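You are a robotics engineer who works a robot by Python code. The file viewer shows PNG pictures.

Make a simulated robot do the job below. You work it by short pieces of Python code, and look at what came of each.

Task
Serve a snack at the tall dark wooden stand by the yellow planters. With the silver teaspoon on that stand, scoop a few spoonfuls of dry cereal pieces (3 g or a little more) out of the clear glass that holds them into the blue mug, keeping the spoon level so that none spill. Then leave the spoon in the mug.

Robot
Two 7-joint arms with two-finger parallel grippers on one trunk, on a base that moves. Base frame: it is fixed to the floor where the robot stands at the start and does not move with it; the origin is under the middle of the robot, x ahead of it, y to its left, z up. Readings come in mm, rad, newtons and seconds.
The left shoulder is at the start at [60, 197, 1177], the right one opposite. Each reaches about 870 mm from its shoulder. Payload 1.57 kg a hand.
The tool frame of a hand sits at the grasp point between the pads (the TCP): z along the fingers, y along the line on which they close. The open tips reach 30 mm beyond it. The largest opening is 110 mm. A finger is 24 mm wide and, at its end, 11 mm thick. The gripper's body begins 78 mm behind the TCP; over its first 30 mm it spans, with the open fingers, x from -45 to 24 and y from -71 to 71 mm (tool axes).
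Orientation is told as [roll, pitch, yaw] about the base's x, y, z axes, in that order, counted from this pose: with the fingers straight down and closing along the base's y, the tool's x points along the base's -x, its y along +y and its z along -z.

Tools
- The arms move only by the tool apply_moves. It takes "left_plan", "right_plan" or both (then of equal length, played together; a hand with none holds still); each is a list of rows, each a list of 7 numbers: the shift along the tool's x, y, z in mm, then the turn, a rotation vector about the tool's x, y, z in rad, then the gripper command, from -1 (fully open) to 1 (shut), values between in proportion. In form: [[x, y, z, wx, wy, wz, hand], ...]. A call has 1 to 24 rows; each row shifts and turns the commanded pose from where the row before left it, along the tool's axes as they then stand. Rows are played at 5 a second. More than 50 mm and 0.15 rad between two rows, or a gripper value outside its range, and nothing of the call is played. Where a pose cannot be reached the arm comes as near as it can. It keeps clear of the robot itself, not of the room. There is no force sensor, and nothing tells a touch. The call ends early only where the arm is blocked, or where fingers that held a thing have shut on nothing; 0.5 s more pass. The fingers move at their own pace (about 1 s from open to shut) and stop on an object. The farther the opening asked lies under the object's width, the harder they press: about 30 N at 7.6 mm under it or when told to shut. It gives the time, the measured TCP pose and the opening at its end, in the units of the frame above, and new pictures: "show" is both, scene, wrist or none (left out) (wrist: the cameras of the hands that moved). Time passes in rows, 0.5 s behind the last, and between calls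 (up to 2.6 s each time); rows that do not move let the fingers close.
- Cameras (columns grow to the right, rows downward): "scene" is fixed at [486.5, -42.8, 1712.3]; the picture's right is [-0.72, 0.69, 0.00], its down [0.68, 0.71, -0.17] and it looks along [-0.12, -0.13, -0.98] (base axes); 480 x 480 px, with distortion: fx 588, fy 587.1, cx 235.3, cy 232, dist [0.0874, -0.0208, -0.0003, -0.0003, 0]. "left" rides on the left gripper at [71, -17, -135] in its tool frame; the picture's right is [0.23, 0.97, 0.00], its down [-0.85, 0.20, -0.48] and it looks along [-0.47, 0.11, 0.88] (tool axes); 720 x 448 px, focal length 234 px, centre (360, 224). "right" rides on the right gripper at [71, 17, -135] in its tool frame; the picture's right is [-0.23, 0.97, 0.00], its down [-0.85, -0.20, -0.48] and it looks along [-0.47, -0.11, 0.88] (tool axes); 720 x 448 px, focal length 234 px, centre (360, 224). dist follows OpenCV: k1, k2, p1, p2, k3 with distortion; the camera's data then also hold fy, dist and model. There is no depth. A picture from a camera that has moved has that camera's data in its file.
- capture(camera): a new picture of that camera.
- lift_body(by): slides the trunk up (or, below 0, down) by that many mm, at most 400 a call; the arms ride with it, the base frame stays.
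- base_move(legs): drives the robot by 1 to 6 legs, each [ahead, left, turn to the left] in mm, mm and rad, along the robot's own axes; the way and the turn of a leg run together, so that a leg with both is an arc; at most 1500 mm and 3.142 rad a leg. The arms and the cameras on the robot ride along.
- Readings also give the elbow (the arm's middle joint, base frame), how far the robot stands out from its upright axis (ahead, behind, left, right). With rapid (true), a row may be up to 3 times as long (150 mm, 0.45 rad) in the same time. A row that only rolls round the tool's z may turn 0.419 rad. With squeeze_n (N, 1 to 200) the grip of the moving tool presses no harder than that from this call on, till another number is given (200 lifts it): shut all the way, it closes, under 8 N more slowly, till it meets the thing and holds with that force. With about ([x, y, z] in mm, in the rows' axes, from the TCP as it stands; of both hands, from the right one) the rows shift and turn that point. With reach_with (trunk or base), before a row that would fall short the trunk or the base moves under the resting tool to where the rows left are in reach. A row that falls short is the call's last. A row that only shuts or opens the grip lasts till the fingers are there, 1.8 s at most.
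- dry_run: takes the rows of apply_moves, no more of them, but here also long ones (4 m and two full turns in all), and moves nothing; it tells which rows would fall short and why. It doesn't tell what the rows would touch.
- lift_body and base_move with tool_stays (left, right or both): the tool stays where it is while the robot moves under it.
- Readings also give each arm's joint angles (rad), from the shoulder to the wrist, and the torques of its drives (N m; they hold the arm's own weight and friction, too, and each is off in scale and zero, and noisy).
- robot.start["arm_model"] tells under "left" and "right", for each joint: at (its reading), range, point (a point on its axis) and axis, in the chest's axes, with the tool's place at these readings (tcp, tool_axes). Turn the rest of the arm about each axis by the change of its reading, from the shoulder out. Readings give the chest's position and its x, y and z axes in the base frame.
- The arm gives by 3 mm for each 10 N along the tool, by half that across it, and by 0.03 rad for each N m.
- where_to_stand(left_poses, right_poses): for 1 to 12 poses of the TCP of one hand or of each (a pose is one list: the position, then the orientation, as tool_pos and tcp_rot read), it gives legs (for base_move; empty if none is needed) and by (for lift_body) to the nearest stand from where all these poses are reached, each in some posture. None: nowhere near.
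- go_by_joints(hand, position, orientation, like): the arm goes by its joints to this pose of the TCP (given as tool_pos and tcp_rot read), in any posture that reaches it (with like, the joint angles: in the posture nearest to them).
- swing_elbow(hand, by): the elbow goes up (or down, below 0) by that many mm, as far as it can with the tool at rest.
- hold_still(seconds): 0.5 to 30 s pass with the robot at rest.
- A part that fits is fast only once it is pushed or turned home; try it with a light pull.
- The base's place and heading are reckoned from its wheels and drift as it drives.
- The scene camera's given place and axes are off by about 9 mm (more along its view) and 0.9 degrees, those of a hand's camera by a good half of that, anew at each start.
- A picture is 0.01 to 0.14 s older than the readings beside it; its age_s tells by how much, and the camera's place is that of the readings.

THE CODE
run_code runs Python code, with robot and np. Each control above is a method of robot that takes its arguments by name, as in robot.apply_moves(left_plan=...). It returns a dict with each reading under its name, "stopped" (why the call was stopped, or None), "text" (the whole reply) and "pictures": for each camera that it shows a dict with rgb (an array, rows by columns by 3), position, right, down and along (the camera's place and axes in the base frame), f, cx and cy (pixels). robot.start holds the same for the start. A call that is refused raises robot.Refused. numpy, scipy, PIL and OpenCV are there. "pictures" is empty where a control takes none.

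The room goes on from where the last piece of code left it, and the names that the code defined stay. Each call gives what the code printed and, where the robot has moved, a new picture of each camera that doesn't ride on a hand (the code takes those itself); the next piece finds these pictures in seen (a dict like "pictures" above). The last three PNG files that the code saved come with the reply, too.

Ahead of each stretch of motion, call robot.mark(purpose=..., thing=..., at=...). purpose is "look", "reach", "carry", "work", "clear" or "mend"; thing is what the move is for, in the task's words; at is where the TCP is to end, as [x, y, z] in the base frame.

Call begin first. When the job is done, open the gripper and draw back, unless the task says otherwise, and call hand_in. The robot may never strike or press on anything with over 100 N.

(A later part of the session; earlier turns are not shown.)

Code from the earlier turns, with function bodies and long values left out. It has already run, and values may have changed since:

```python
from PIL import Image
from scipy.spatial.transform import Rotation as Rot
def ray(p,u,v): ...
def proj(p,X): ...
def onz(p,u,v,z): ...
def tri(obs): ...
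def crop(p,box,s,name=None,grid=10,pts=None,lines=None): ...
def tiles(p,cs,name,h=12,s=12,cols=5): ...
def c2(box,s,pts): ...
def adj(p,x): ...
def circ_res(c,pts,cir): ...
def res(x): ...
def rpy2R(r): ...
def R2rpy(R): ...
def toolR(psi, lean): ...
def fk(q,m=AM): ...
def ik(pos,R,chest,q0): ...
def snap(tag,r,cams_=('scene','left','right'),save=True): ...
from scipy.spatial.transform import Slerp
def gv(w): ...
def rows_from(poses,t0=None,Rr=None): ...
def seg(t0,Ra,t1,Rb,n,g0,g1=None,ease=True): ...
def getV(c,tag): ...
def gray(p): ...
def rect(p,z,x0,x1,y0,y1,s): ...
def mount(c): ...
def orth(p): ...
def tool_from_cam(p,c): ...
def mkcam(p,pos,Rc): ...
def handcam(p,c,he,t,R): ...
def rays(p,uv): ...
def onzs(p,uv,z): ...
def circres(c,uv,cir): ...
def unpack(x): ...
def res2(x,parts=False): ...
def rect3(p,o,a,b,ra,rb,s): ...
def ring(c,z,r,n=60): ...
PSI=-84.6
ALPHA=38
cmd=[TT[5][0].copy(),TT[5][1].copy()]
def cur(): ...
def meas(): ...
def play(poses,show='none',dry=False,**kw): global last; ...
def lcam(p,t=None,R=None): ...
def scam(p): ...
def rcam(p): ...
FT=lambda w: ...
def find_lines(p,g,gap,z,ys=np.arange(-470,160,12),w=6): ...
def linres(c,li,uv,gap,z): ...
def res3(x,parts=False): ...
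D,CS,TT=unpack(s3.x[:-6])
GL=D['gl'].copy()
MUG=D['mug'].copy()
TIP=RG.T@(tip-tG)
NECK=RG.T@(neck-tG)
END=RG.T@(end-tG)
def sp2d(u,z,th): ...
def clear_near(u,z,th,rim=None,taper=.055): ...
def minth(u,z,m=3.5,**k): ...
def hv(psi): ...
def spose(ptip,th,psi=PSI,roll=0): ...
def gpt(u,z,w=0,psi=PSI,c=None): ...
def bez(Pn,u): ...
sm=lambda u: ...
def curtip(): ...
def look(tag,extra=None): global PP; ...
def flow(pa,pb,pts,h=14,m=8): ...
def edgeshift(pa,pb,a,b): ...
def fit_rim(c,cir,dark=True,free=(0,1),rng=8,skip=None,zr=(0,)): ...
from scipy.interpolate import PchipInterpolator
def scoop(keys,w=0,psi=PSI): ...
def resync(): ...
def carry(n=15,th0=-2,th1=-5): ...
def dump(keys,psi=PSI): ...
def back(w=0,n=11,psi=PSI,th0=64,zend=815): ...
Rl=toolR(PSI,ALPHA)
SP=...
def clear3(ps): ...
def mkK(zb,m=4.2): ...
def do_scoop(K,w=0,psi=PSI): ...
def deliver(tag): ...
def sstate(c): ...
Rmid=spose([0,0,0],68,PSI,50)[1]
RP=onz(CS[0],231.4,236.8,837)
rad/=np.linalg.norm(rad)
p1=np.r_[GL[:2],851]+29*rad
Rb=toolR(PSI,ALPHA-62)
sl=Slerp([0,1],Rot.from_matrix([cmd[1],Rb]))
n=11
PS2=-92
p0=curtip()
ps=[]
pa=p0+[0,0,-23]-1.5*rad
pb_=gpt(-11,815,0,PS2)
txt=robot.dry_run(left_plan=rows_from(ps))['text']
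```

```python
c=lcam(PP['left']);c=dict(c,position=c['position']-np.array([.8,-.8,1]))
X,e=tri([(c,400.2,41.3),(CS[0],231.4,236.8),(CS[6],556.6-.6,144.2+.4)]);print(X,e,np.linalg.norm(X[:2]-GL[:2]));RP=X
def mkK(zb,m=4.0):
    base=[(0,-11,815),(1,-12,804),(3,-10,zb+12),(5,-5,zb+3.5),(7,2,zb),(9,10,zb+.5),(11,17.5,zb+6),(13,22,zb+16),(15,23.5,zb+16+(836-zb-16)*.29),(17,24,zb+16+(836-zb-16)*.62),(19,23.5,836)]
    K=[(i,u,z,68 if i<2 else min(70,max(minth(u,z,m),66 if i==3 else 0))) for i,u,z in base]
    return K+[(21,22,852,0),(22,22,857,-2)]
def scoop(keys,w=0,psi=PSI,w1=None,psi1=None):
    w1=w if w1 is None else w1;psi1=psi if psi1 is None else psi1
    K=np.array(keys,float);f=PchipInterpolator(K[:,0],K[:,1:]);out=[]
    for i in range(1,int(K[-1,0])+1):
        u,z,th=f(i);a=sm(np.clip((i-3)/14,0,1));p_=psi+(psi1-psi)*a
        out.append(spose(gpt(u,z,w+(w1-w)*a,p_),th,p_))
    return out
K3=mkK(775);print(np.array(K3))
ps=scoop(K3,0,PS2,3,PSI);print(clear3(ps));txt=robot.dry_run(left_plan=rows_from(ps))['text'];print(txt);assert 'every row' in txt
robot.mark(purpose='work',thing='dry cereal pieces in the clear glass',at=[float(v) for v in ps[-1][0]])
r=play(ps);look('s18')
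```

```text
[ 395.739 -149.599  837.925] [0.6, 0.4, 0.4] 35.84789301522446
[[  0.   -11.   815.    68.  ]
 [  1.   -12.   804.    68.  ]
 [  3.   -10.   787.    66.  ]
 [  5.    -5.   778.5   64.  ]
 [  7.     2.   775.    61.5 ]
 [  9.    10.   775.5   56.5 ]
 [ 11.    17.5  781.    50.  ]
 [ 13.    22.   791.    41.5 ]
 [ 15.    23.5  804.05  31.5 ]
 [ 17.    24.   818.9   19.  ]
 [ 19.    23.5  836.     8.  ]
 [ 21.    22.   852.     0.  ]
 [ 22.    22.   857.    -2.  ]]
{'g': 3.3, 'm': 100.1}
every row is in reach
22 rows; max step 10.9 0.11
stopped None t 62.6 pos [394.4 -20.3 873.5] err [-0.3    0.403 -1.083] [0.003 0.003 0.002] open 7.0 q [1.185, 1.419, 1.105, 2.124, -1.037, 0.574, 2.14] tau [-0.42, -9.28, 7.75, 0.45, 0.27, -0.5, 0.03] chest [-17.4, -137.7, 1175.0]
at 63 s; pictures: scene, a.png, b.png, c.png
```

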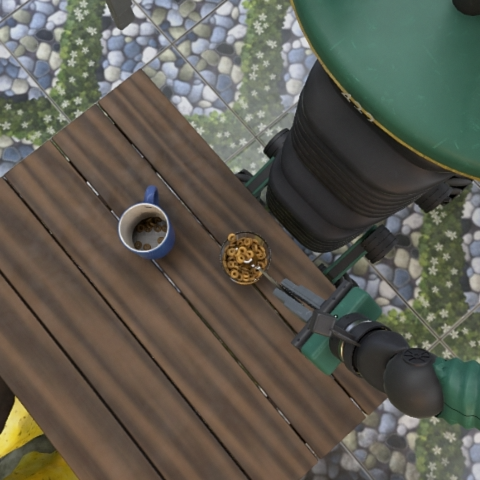

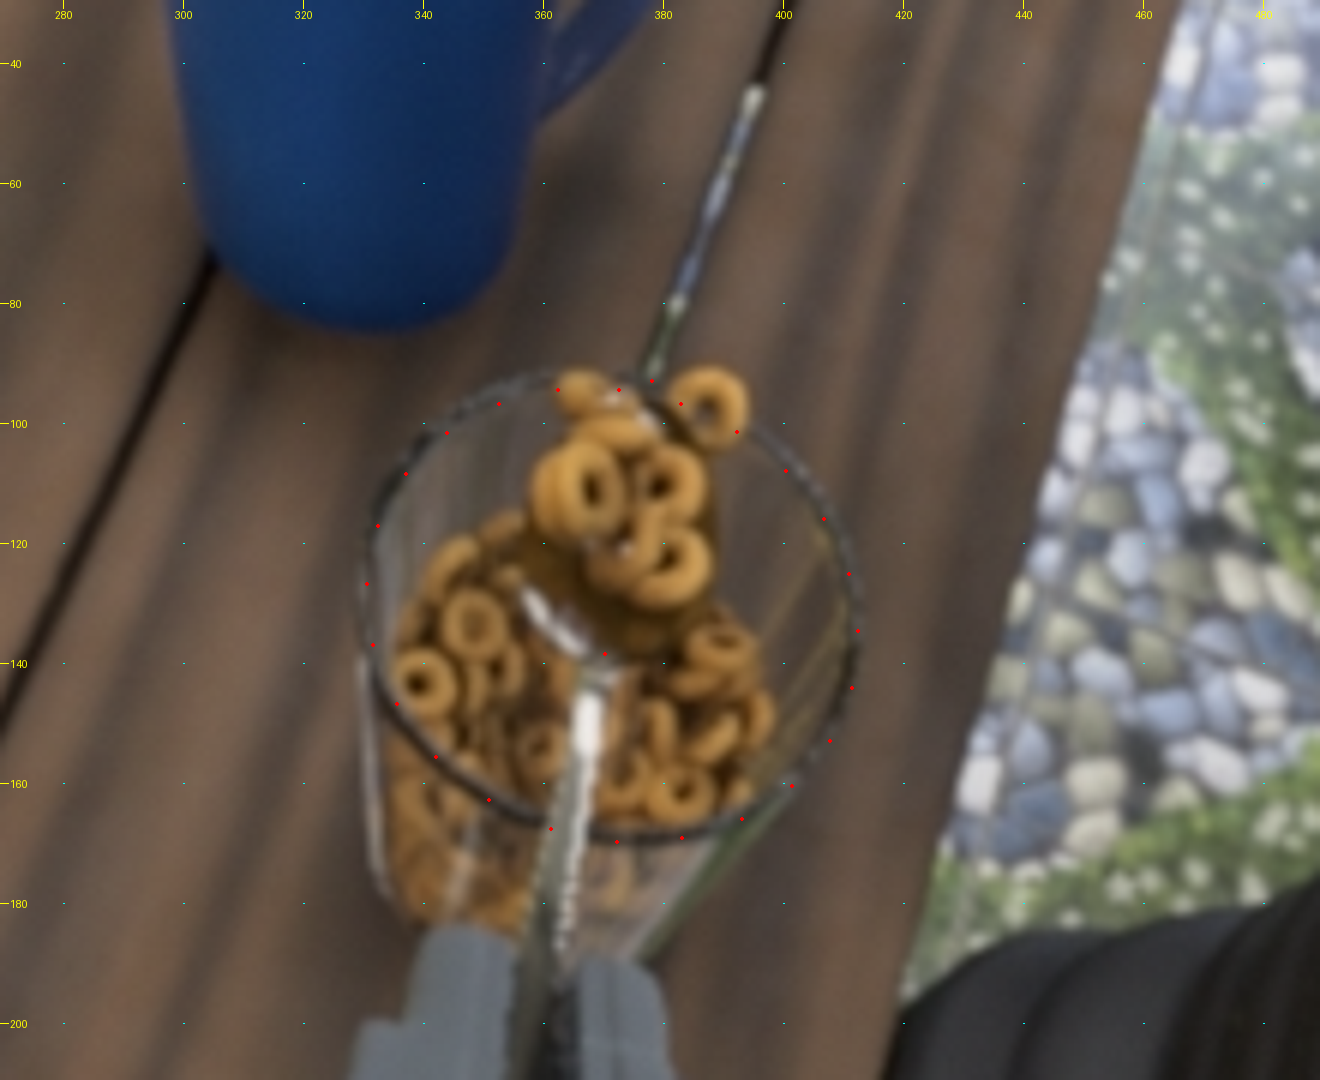

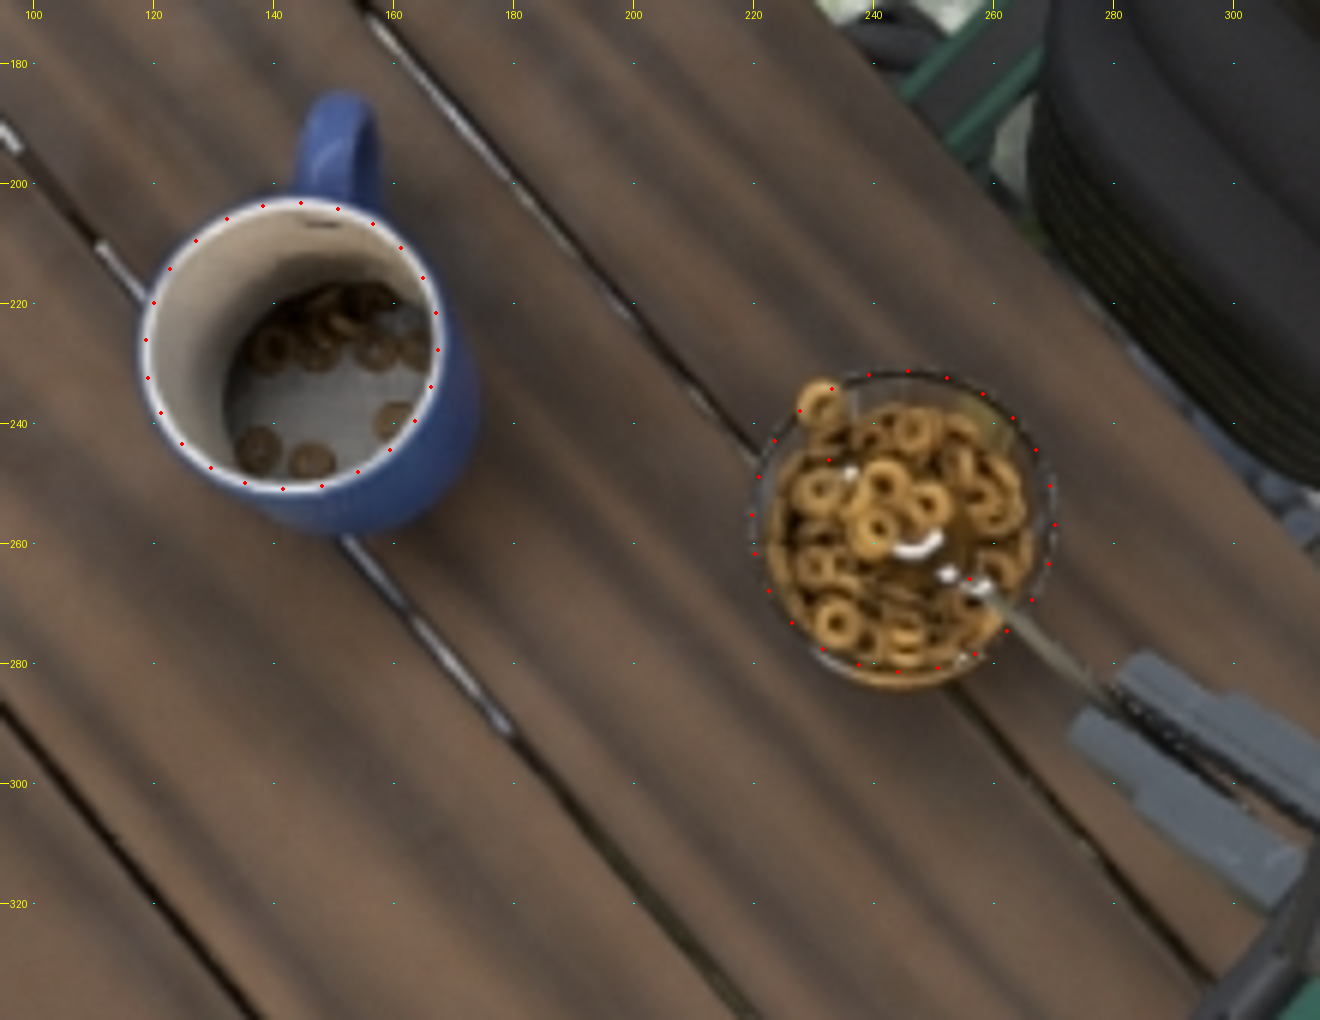

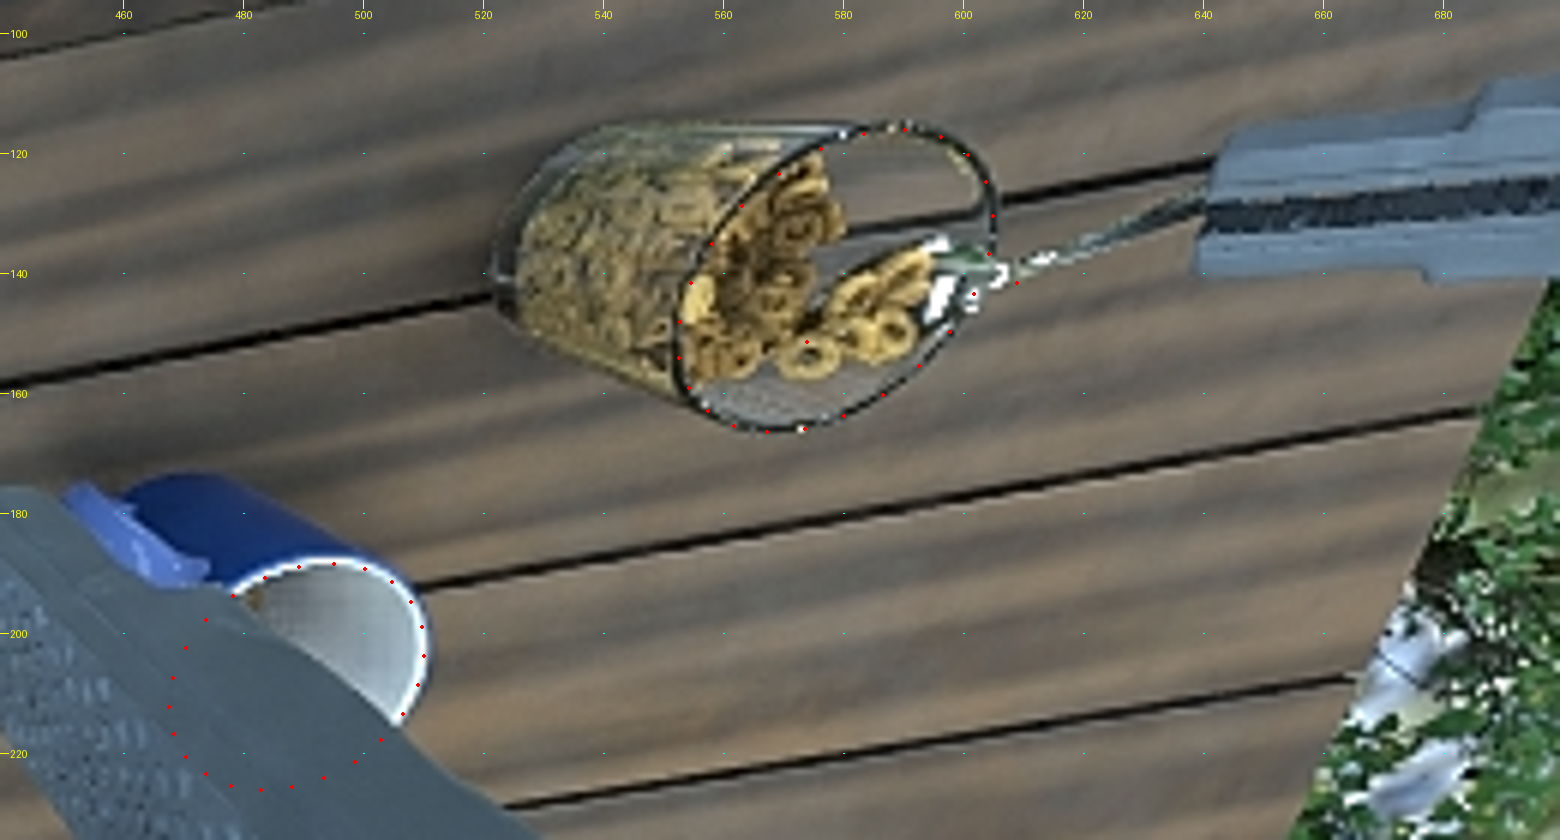

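```python
def avgcap(c,n=4):
    ps_=[robot.capture(camera=c)['pictures'][c] for _ in range(n)]
    return dict(ps_[0],rgb=np.mean([p['rgb'] for p in ps_],0).astype(np.uint8))
def zoomload():
    im=Image.new('RGB',(1800,780))
    im.paste(crop(avgcap('scene'),(219,229,269,279),12),(0,0));im.paste(crop(avgcap('right'),(560,120,610,170),12),(600,0));im.paste(crop(avgcap('left'),(348,82,398,147),12),(1200,0));im.save('a.png')
zoomload()
im=Image.new('RGB',(1500,1100))
for i,tg_ in enumerate(('s7','s10','s18')): im.paste(crop(getV('left',tg_)['p'],(345,85,395,195),10),(500*i,0))
im.save('b.png')
X,e=tri([(CS[0],231.2,251.5),(CS[6],574.5,154)]);print(X,e,Rl@(cmd[1].T@(X-meas()[0])-TIP))
```

```text
[ 412.201 -131.494  853.392] [0.7, 0.7] [ 6.508  3.938 -2.411]
at 63 s; pictures: a.png, b.png
```

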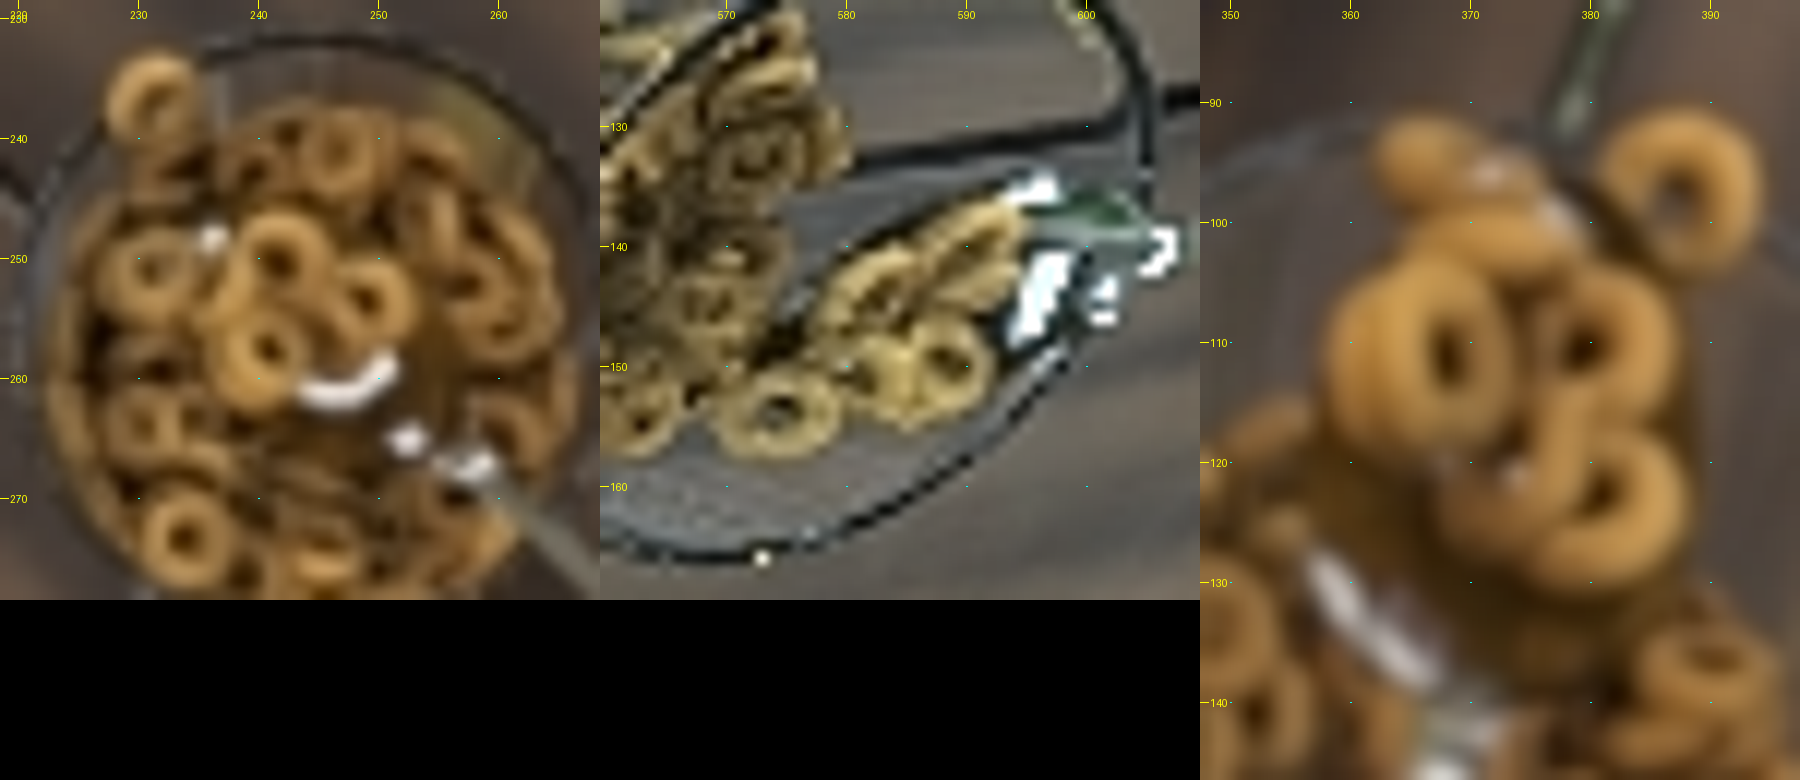

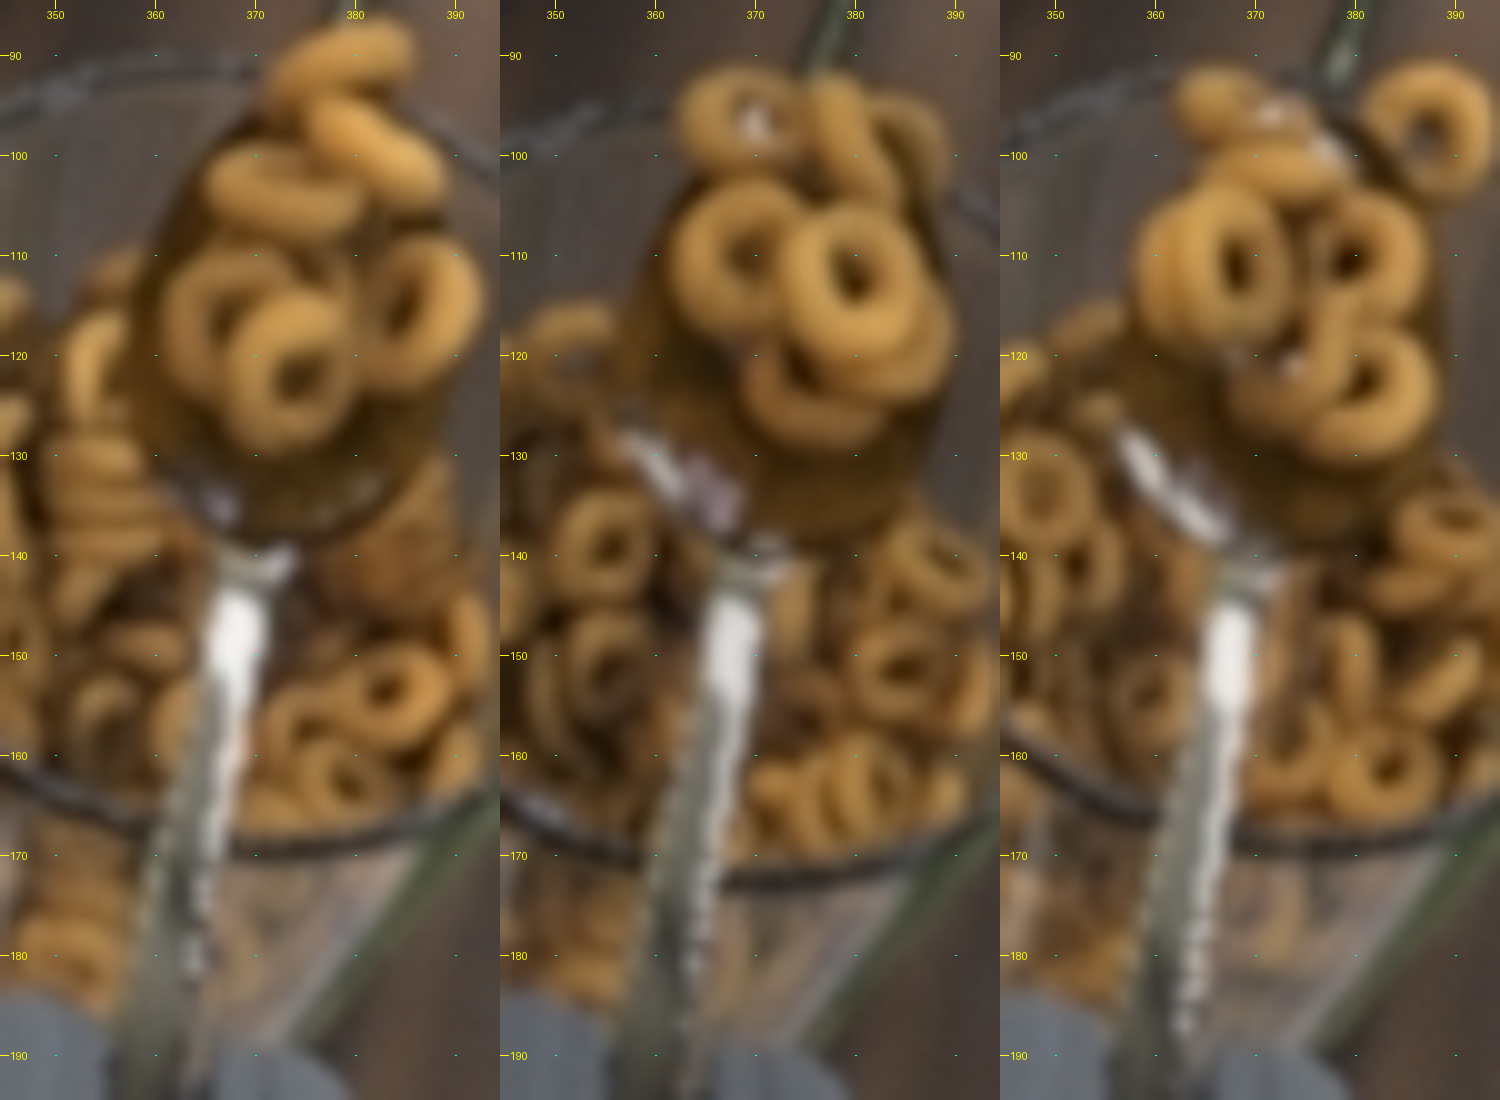

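```python
GP=np.array([-9,0,26.])
def sag(deg):
    global TIP,NECK,END,SP,ALPHA,Rl
    Rs=Rot.from_rotvec([0,-np.radians(deg),0]).as_matrix()
    TIP,NECK,END=[GP+Rs@(v-GP) for v in(TIP,NECK,END)];SP=GP+(SP-GP)@Rs.T;ALPHA+=deg;Rl=toolR(PSI,ALPHA)
c=lcam(PP['left']);print(proj(c,[curtip(),cmd[0]+cmd[1]@NECK]));sag(1.4);print(proj(c,[curtip(),cmd[0]+cmd[1]@NECK]),curtip())
def carry(n=15,th1=-5):
    th0=sstate(GL)[3];p0=curtip();p1=gpt(20,861,c=MUG);out=[]
    for i in range(1,n+1):
        u=i/n;ue=sm(u)
        p=p0+(p1-p0)*ue;p[2]+=13*np.sin(np.pi*u)**1.2 if u<1 else 0
        out.append(spose(p,th0+(th1-th0)*sm(min(1,u*2.5))+3*sm(max(0,u*4-3))))
    return out
KD=[(0,20,861,-2),(2,18,849,6),(4,16,836,18),(6,12,825,33),(8,8,816,48),(10,2,812,61),(11,0,812,65)]
deliver('s19')
```

```text
[[378.213  93.056]
 [370.362 138.493]]
[[377.606  95.092]
 [370.087 139.201]] [ 406.001 -135.915  854.413]
sync [-0.3    0.403 -1.083] [-1.652  1.063 -0.781]
{'g': 11.5, 'm': 14.9}
15 rows; max step 15.9 0.02
stopped None t 65.9 pos [ 474.9 -157.5  878.7] err [ 0.368 -0.667  0.365] [-0.    -0.002  0.001] open 7.0 q [0.703, 1.456, 1.133, 1.827, -1.033, 0.487, 2.374] tau [-0.26, -10.61, 8.8, -0.46, 0.18, -0.67, 0.06] chest [-17.1, -137.3, 1174.6]
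mug rim clearance 6.4
11 rows; max step 11.3 0.135
stopped None t 69.3 pos [ 480.  -223.2  925.2] err [-0.815  0.104 -0.557] [-0.002  0.002  0.007] open 7.0 q [-0.4, 1.3, 0.785, 0.885, -1.005, 1.609, 2.731] tau [0.42, -14.33, 3.72, -4.33, -0.18, 0.49, 0.08] chest [-17.6, -139.9, 1175.1]
at 69 s; pictures: scene, b.png, c.png, a.png
```

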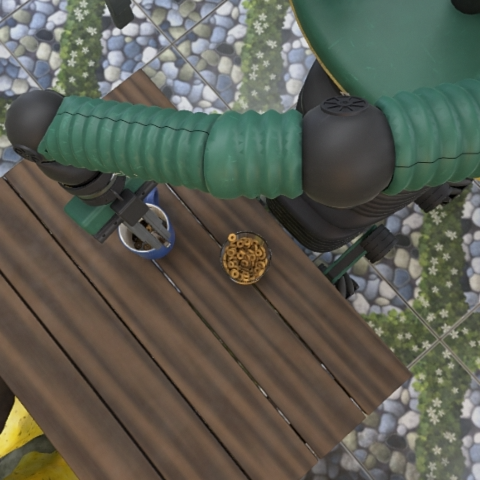

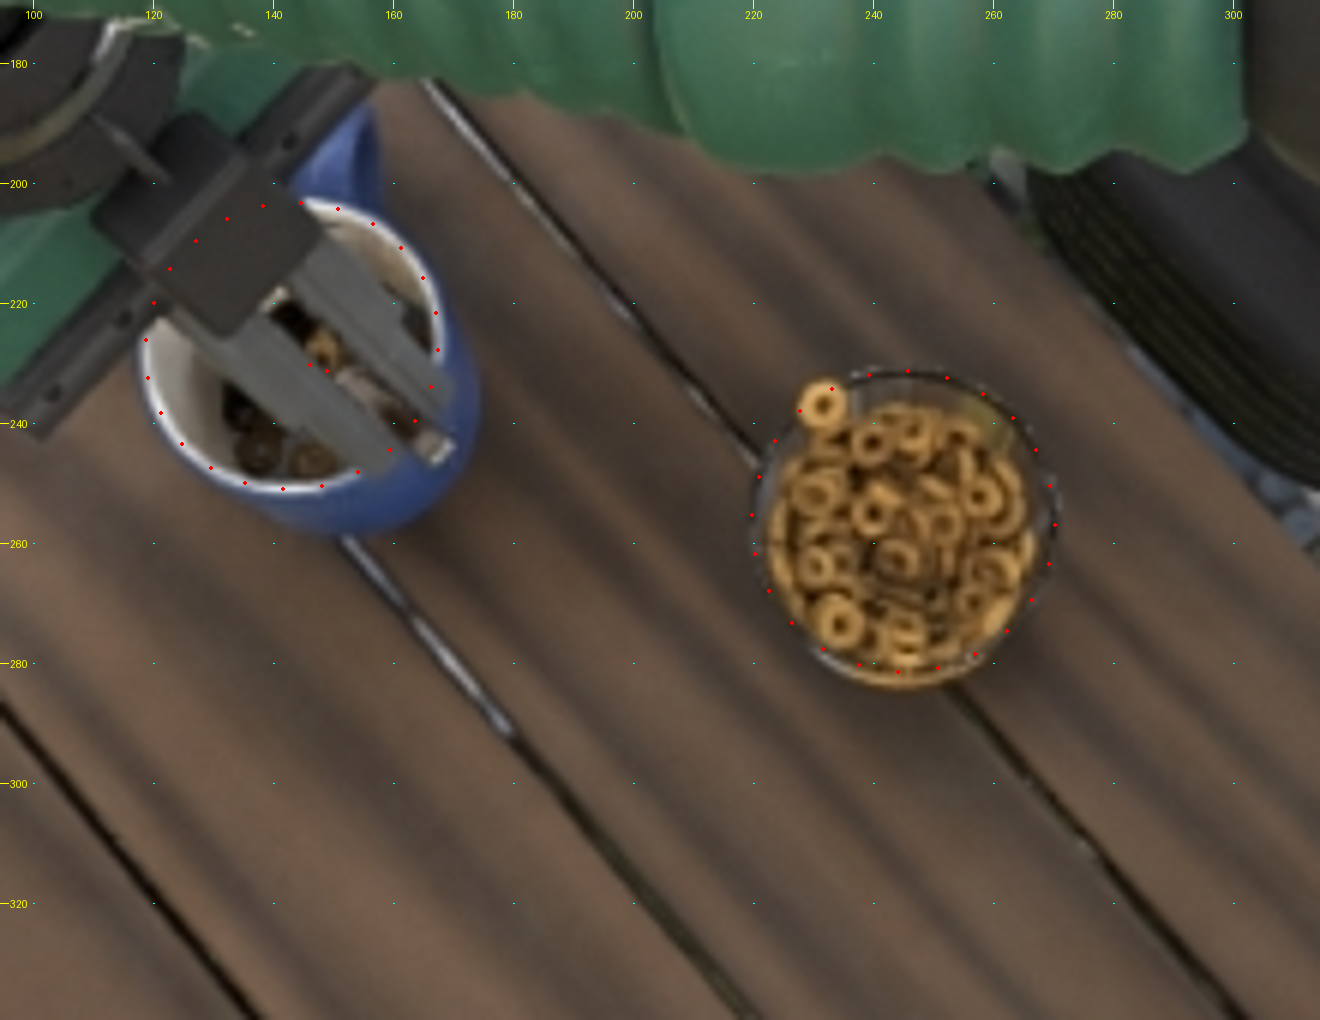

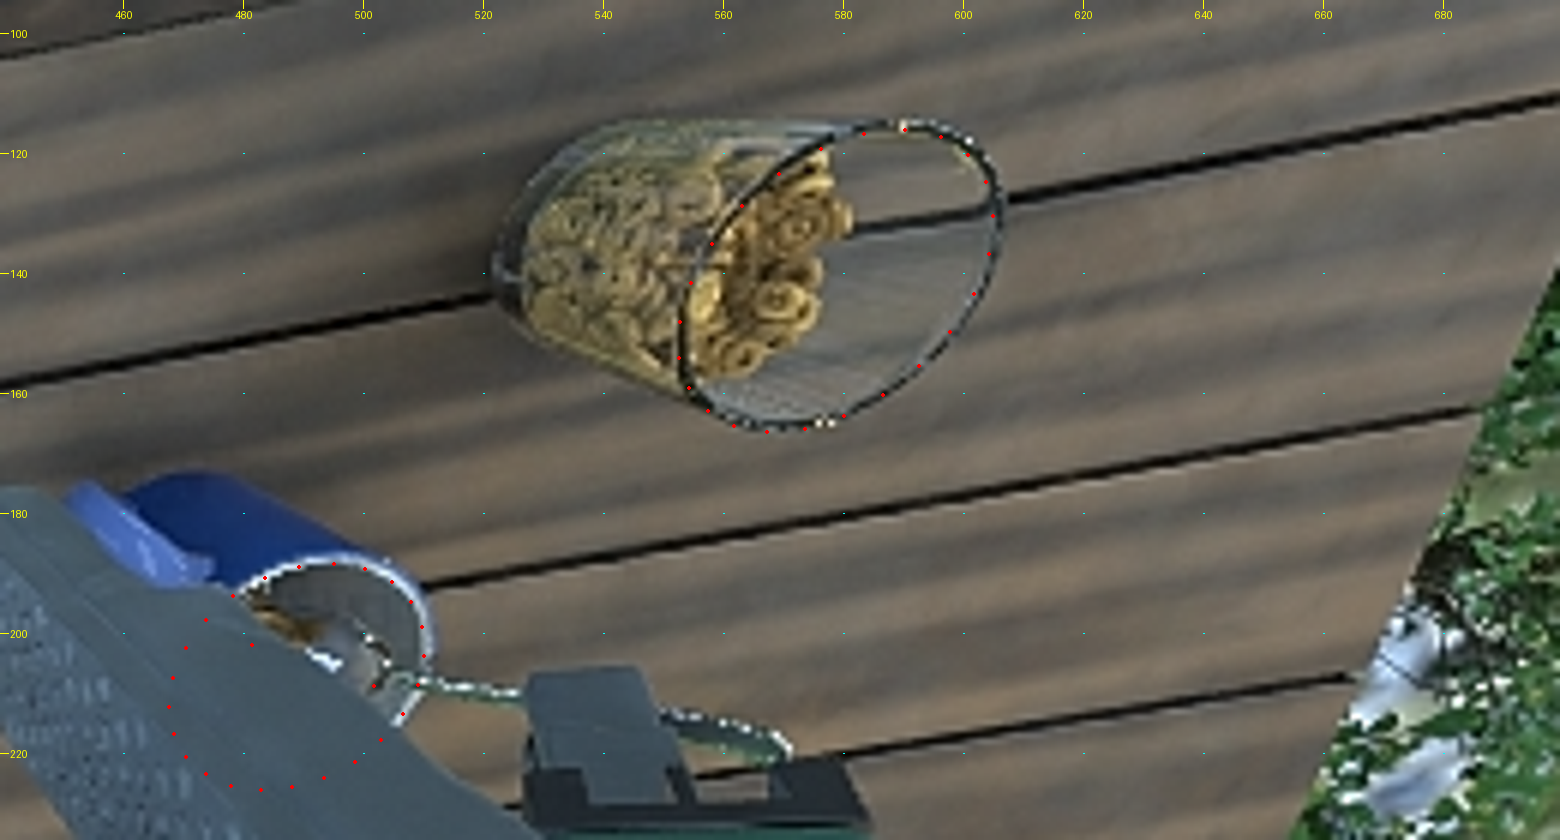

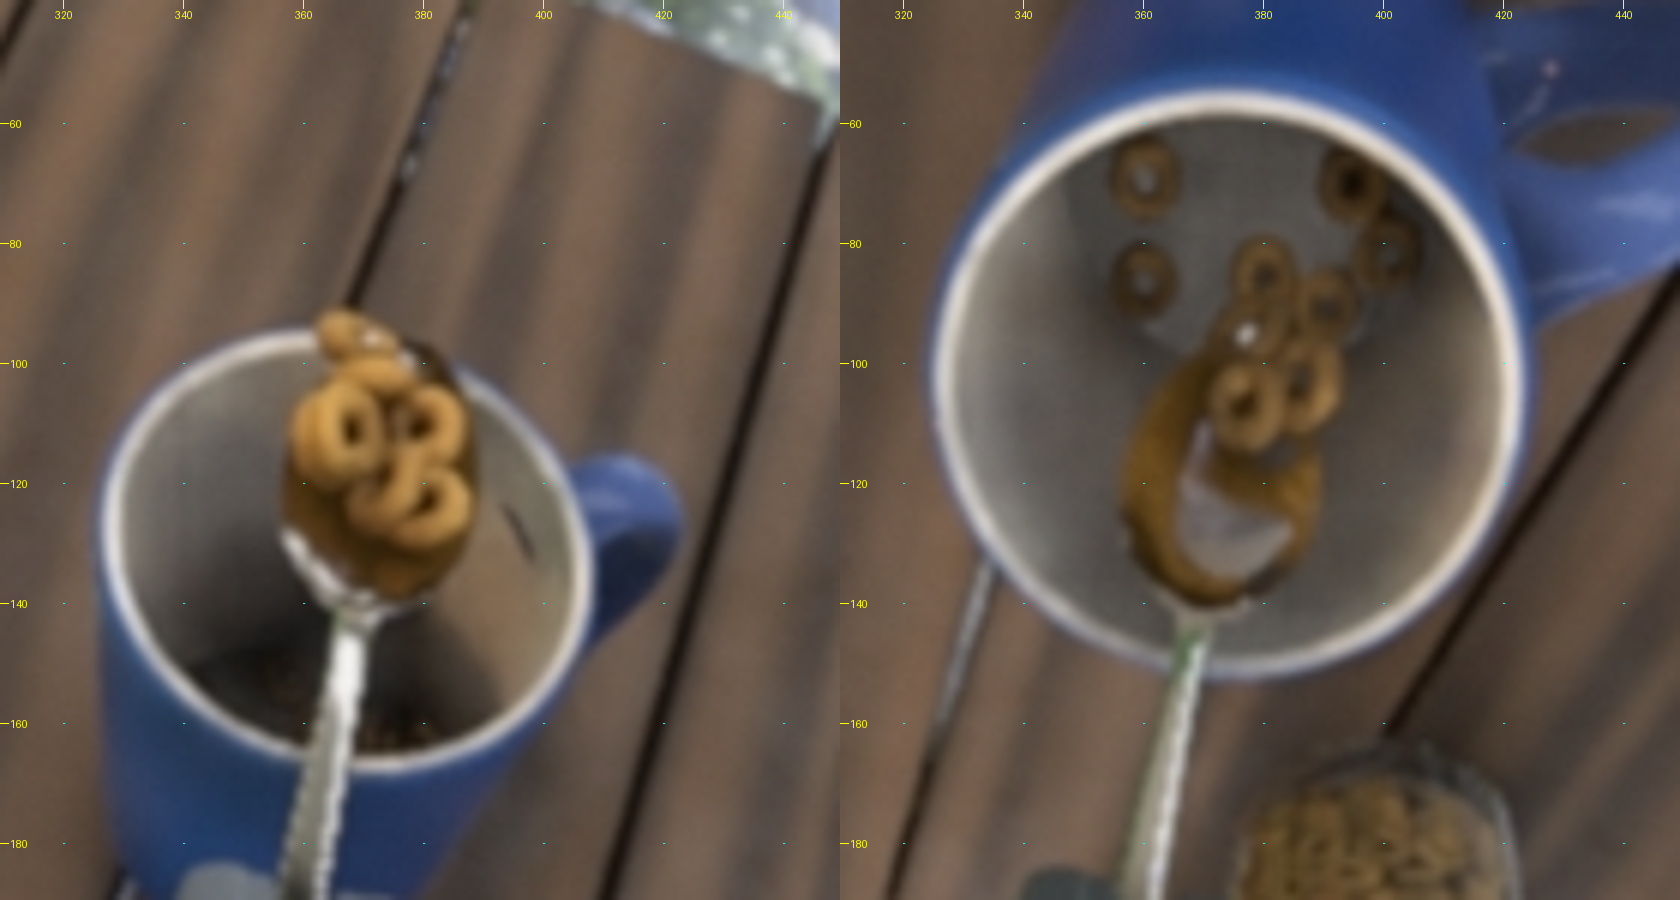

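```python
def back(w=0,n=12,psi=PS2,dip=0,zend=815):
    p0=curtip();p1=gpt(-11,zend,w,psi);out=[]
    ctrl=[p0,p0+[0,-dip*.5,55],p0+[0,0,70],p1+[0,-dip*.7,66],p1+[0,-dip*.4,50],p1]
    us=np.linspace(0,1,200);Q=np.array([bez(ctrl,u) for u in us]);L=np.r_[0,np.cumsum(np.linalg.norm(np.diff(Q,axis=0),axis=1))]
    sl=Slerp([0,1],Rot.from_matrix([cmd[1],toolR(psi,ALPHA-68)]))
    for i in range(1,n+1):
        u=i/n;ue=min(1,0.4*u+0.6*sm(u));p=np.array([np.interp(ue*L[-1],L,Q[:,k]) for k in range(3)])
        R=sl(ue).as_matrix()@Rot.from_rotvec([0,np.radians(dip)*sm(min(1,u*3.5,(1-u)*3.5)),0]).as_matrix()
        out.append((p-R@TIP,R,1.0))
    return out
def ok(ps,m=2.5):
    c=clear3(ps);print(c);assert min(c.values())>m
    txt=robot.dry_run(left_plan=rows_from(ps))['text'];assert 'every row' in txt,txt
def do_scoop(K,w=0,w1=3,dip=0,n=12):
    pb=back(w,n=n,dip=dip);ok(pb)
    robot.mark(purpose='carry',thing='silver teaspoon to the clear glass',at=[float(v) for v in pb[-1][0]])
    r=play(pb,show='wrist');assert not r['stopped']
    global ARR;ARR=r['pictures']['left']
    t,R=meas();assert np.linalg.norm(t-cmd[0])<5
    cmd[0]=0.5*(cmd[0]+t)
    ps=scoop(K,w,PS2,w1,PSI);c=clear3(ps);print(c);assert min(c.values())>2
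    robot.mark(purpose='work',thing='dry cereal pieces in the clear glass',at=[float(v) for v in ps[-1][0]])
    return play(ps)
resync()
K4=mkK(773)
r=do_scoop(K4,dip=16,n=14);look('s20');zoomload();crop(ARR,(310,20,450,170),6,'c.png',grid=20)
```

```text
sync [-0.815  0.104 -0.557] [-1.706 -0.726  0.263]
{'g': 7.1, 'm': 14.9}
14 rows; max step 21.7 0.1
stopped None t 72.6 pos [403.  -78.9 930.6] err [1.277 0.775 0.458] [ 0.001 -0.004  0.001] open 7.0 q [-0.009, 0.937, 0.81, 1.82, -1.08, 1.299, 2.925] tau [0.04, -11.34, 5.09, -3.4, -0.06, 0.63, -0.02] chest [-17.2, -139.2, 1175.6]
{'g': 3.4, 'm': 100.1}
22 rows; max step 11.3 0.12
stopped None t 78.4 pos [394.9 -19.6 874.8] err [0.259 0.48  0.465] [-0.004  0.    -0.005] open 7.0 q [1.199, 1.436, 1.101, 2.114, -0.993, 0.574, 2.077] tau [-0.42, -9.29, 7.71, 0.41, 0.26, -0.4, 0.03] chest [-17.3, -137.2, 1175.6]
at 78 s; pictures: scene, b.png, a.png, c.png
```

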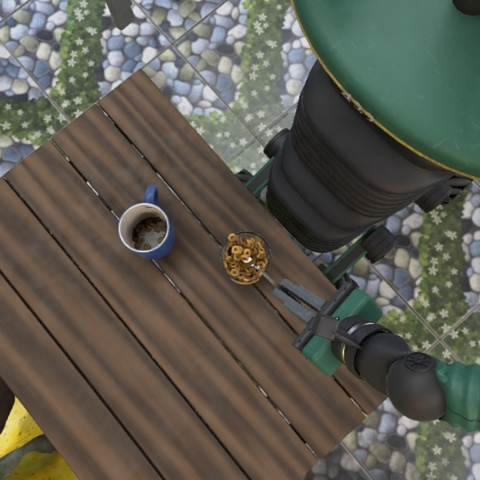

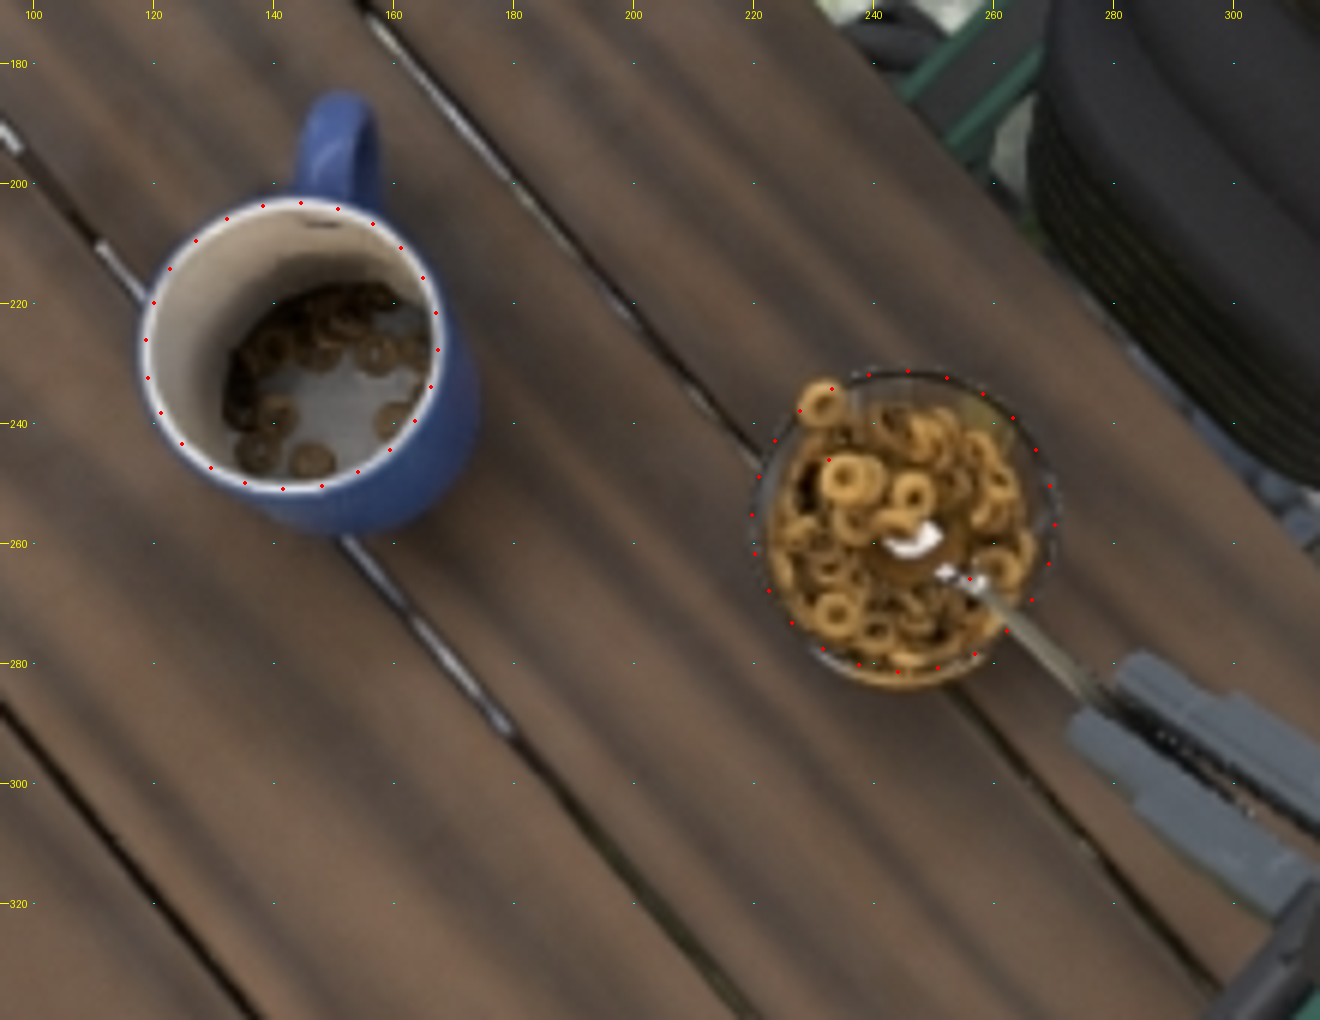

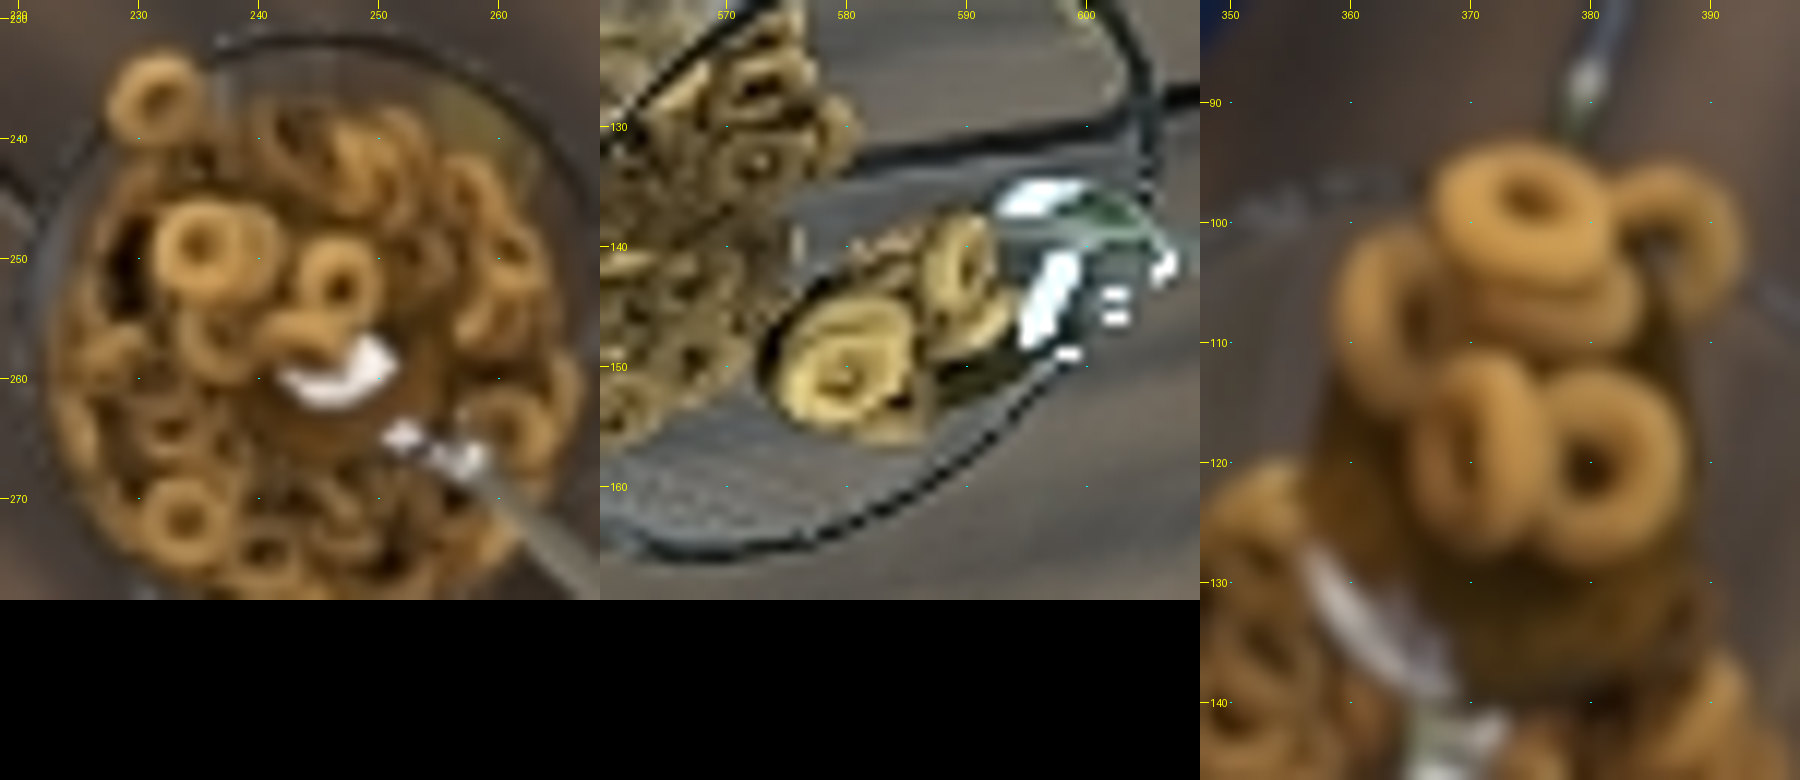

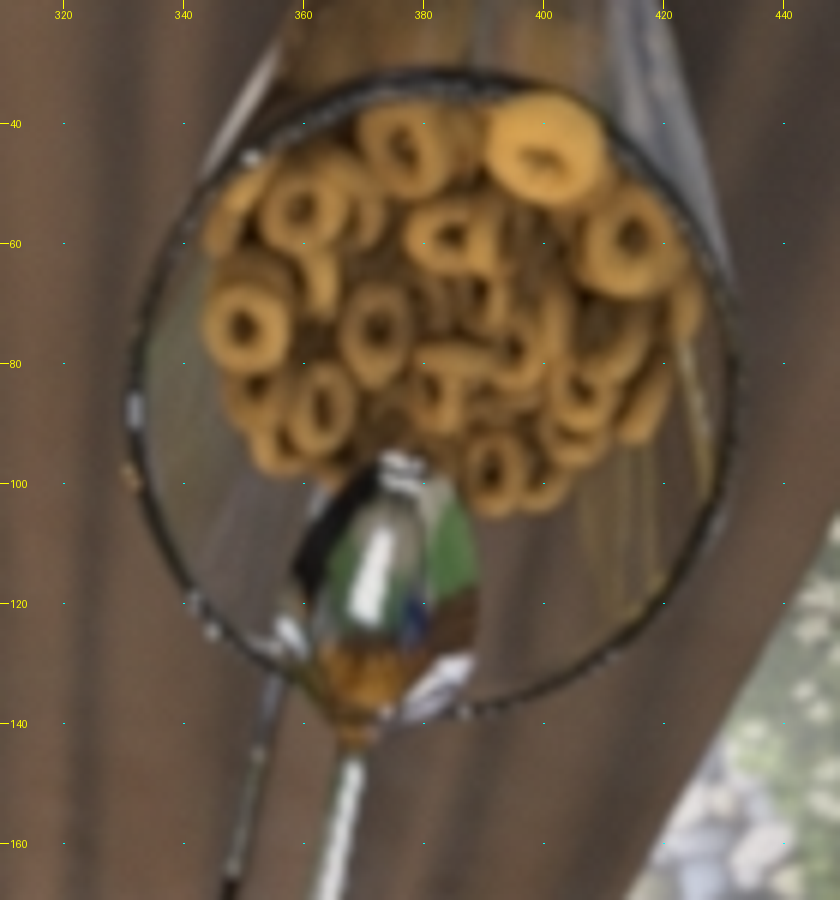

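```python
def bright(p,g=0.5,k=1.0): return dict(p,rgb=np.clip(255*k*(p['rgb']/255.)**g,0,255).astype(np.uint8))
sc=avgcap('scene',8)
im=Image.new('RGB',(1800,1200))
for i,p in enumerate((getV('scene','s18')['p'],getV('scene','s19')['p'],sc)): im.paste(crop(bright(p,.6,1.4),(125,210,175,260),12),(600*i,0))
im.paste(crop(bright(getV('left','s19')['p'],.6,1.4),(335,45,420,130),7),(0,600))
im.paste(crop(bright(getV('left','s11')['p'],.6,1.4),(335,45,420,130),7),(600,600))
im.paste(crop(getV('scene','s19')['p'],(215,226,275,286),10).rotate(-55),(1200,600))
im.save('a.png')
Image.fromarray(avgcap('left')['rgb'][:300]).resize((1800,750),Image.LANCZOS).save('b.png')
d=np.abs(sc['rgb'].astype(float)-getV('scene','s18')['p']['rgb']).max(2);rc=avgcap('right')
im=Image.new('RGB',(1920,1500));im.paste(Image.fromarray(sc['rgb']).resize((960,960)),(0,0));im.paste(Image.fromarray(np.clip(d*5,0,255).astype(np.uint8)).resize((960,960)),(960,0));im.paste(Image.fromarray(rc['rgb'][20:200,200:720]).resize((1560,540),Image.LANCZOS),(0,960));im.save('c.png')
```

```text
at 78 s; pictures: a.png, b.png, c.png
```

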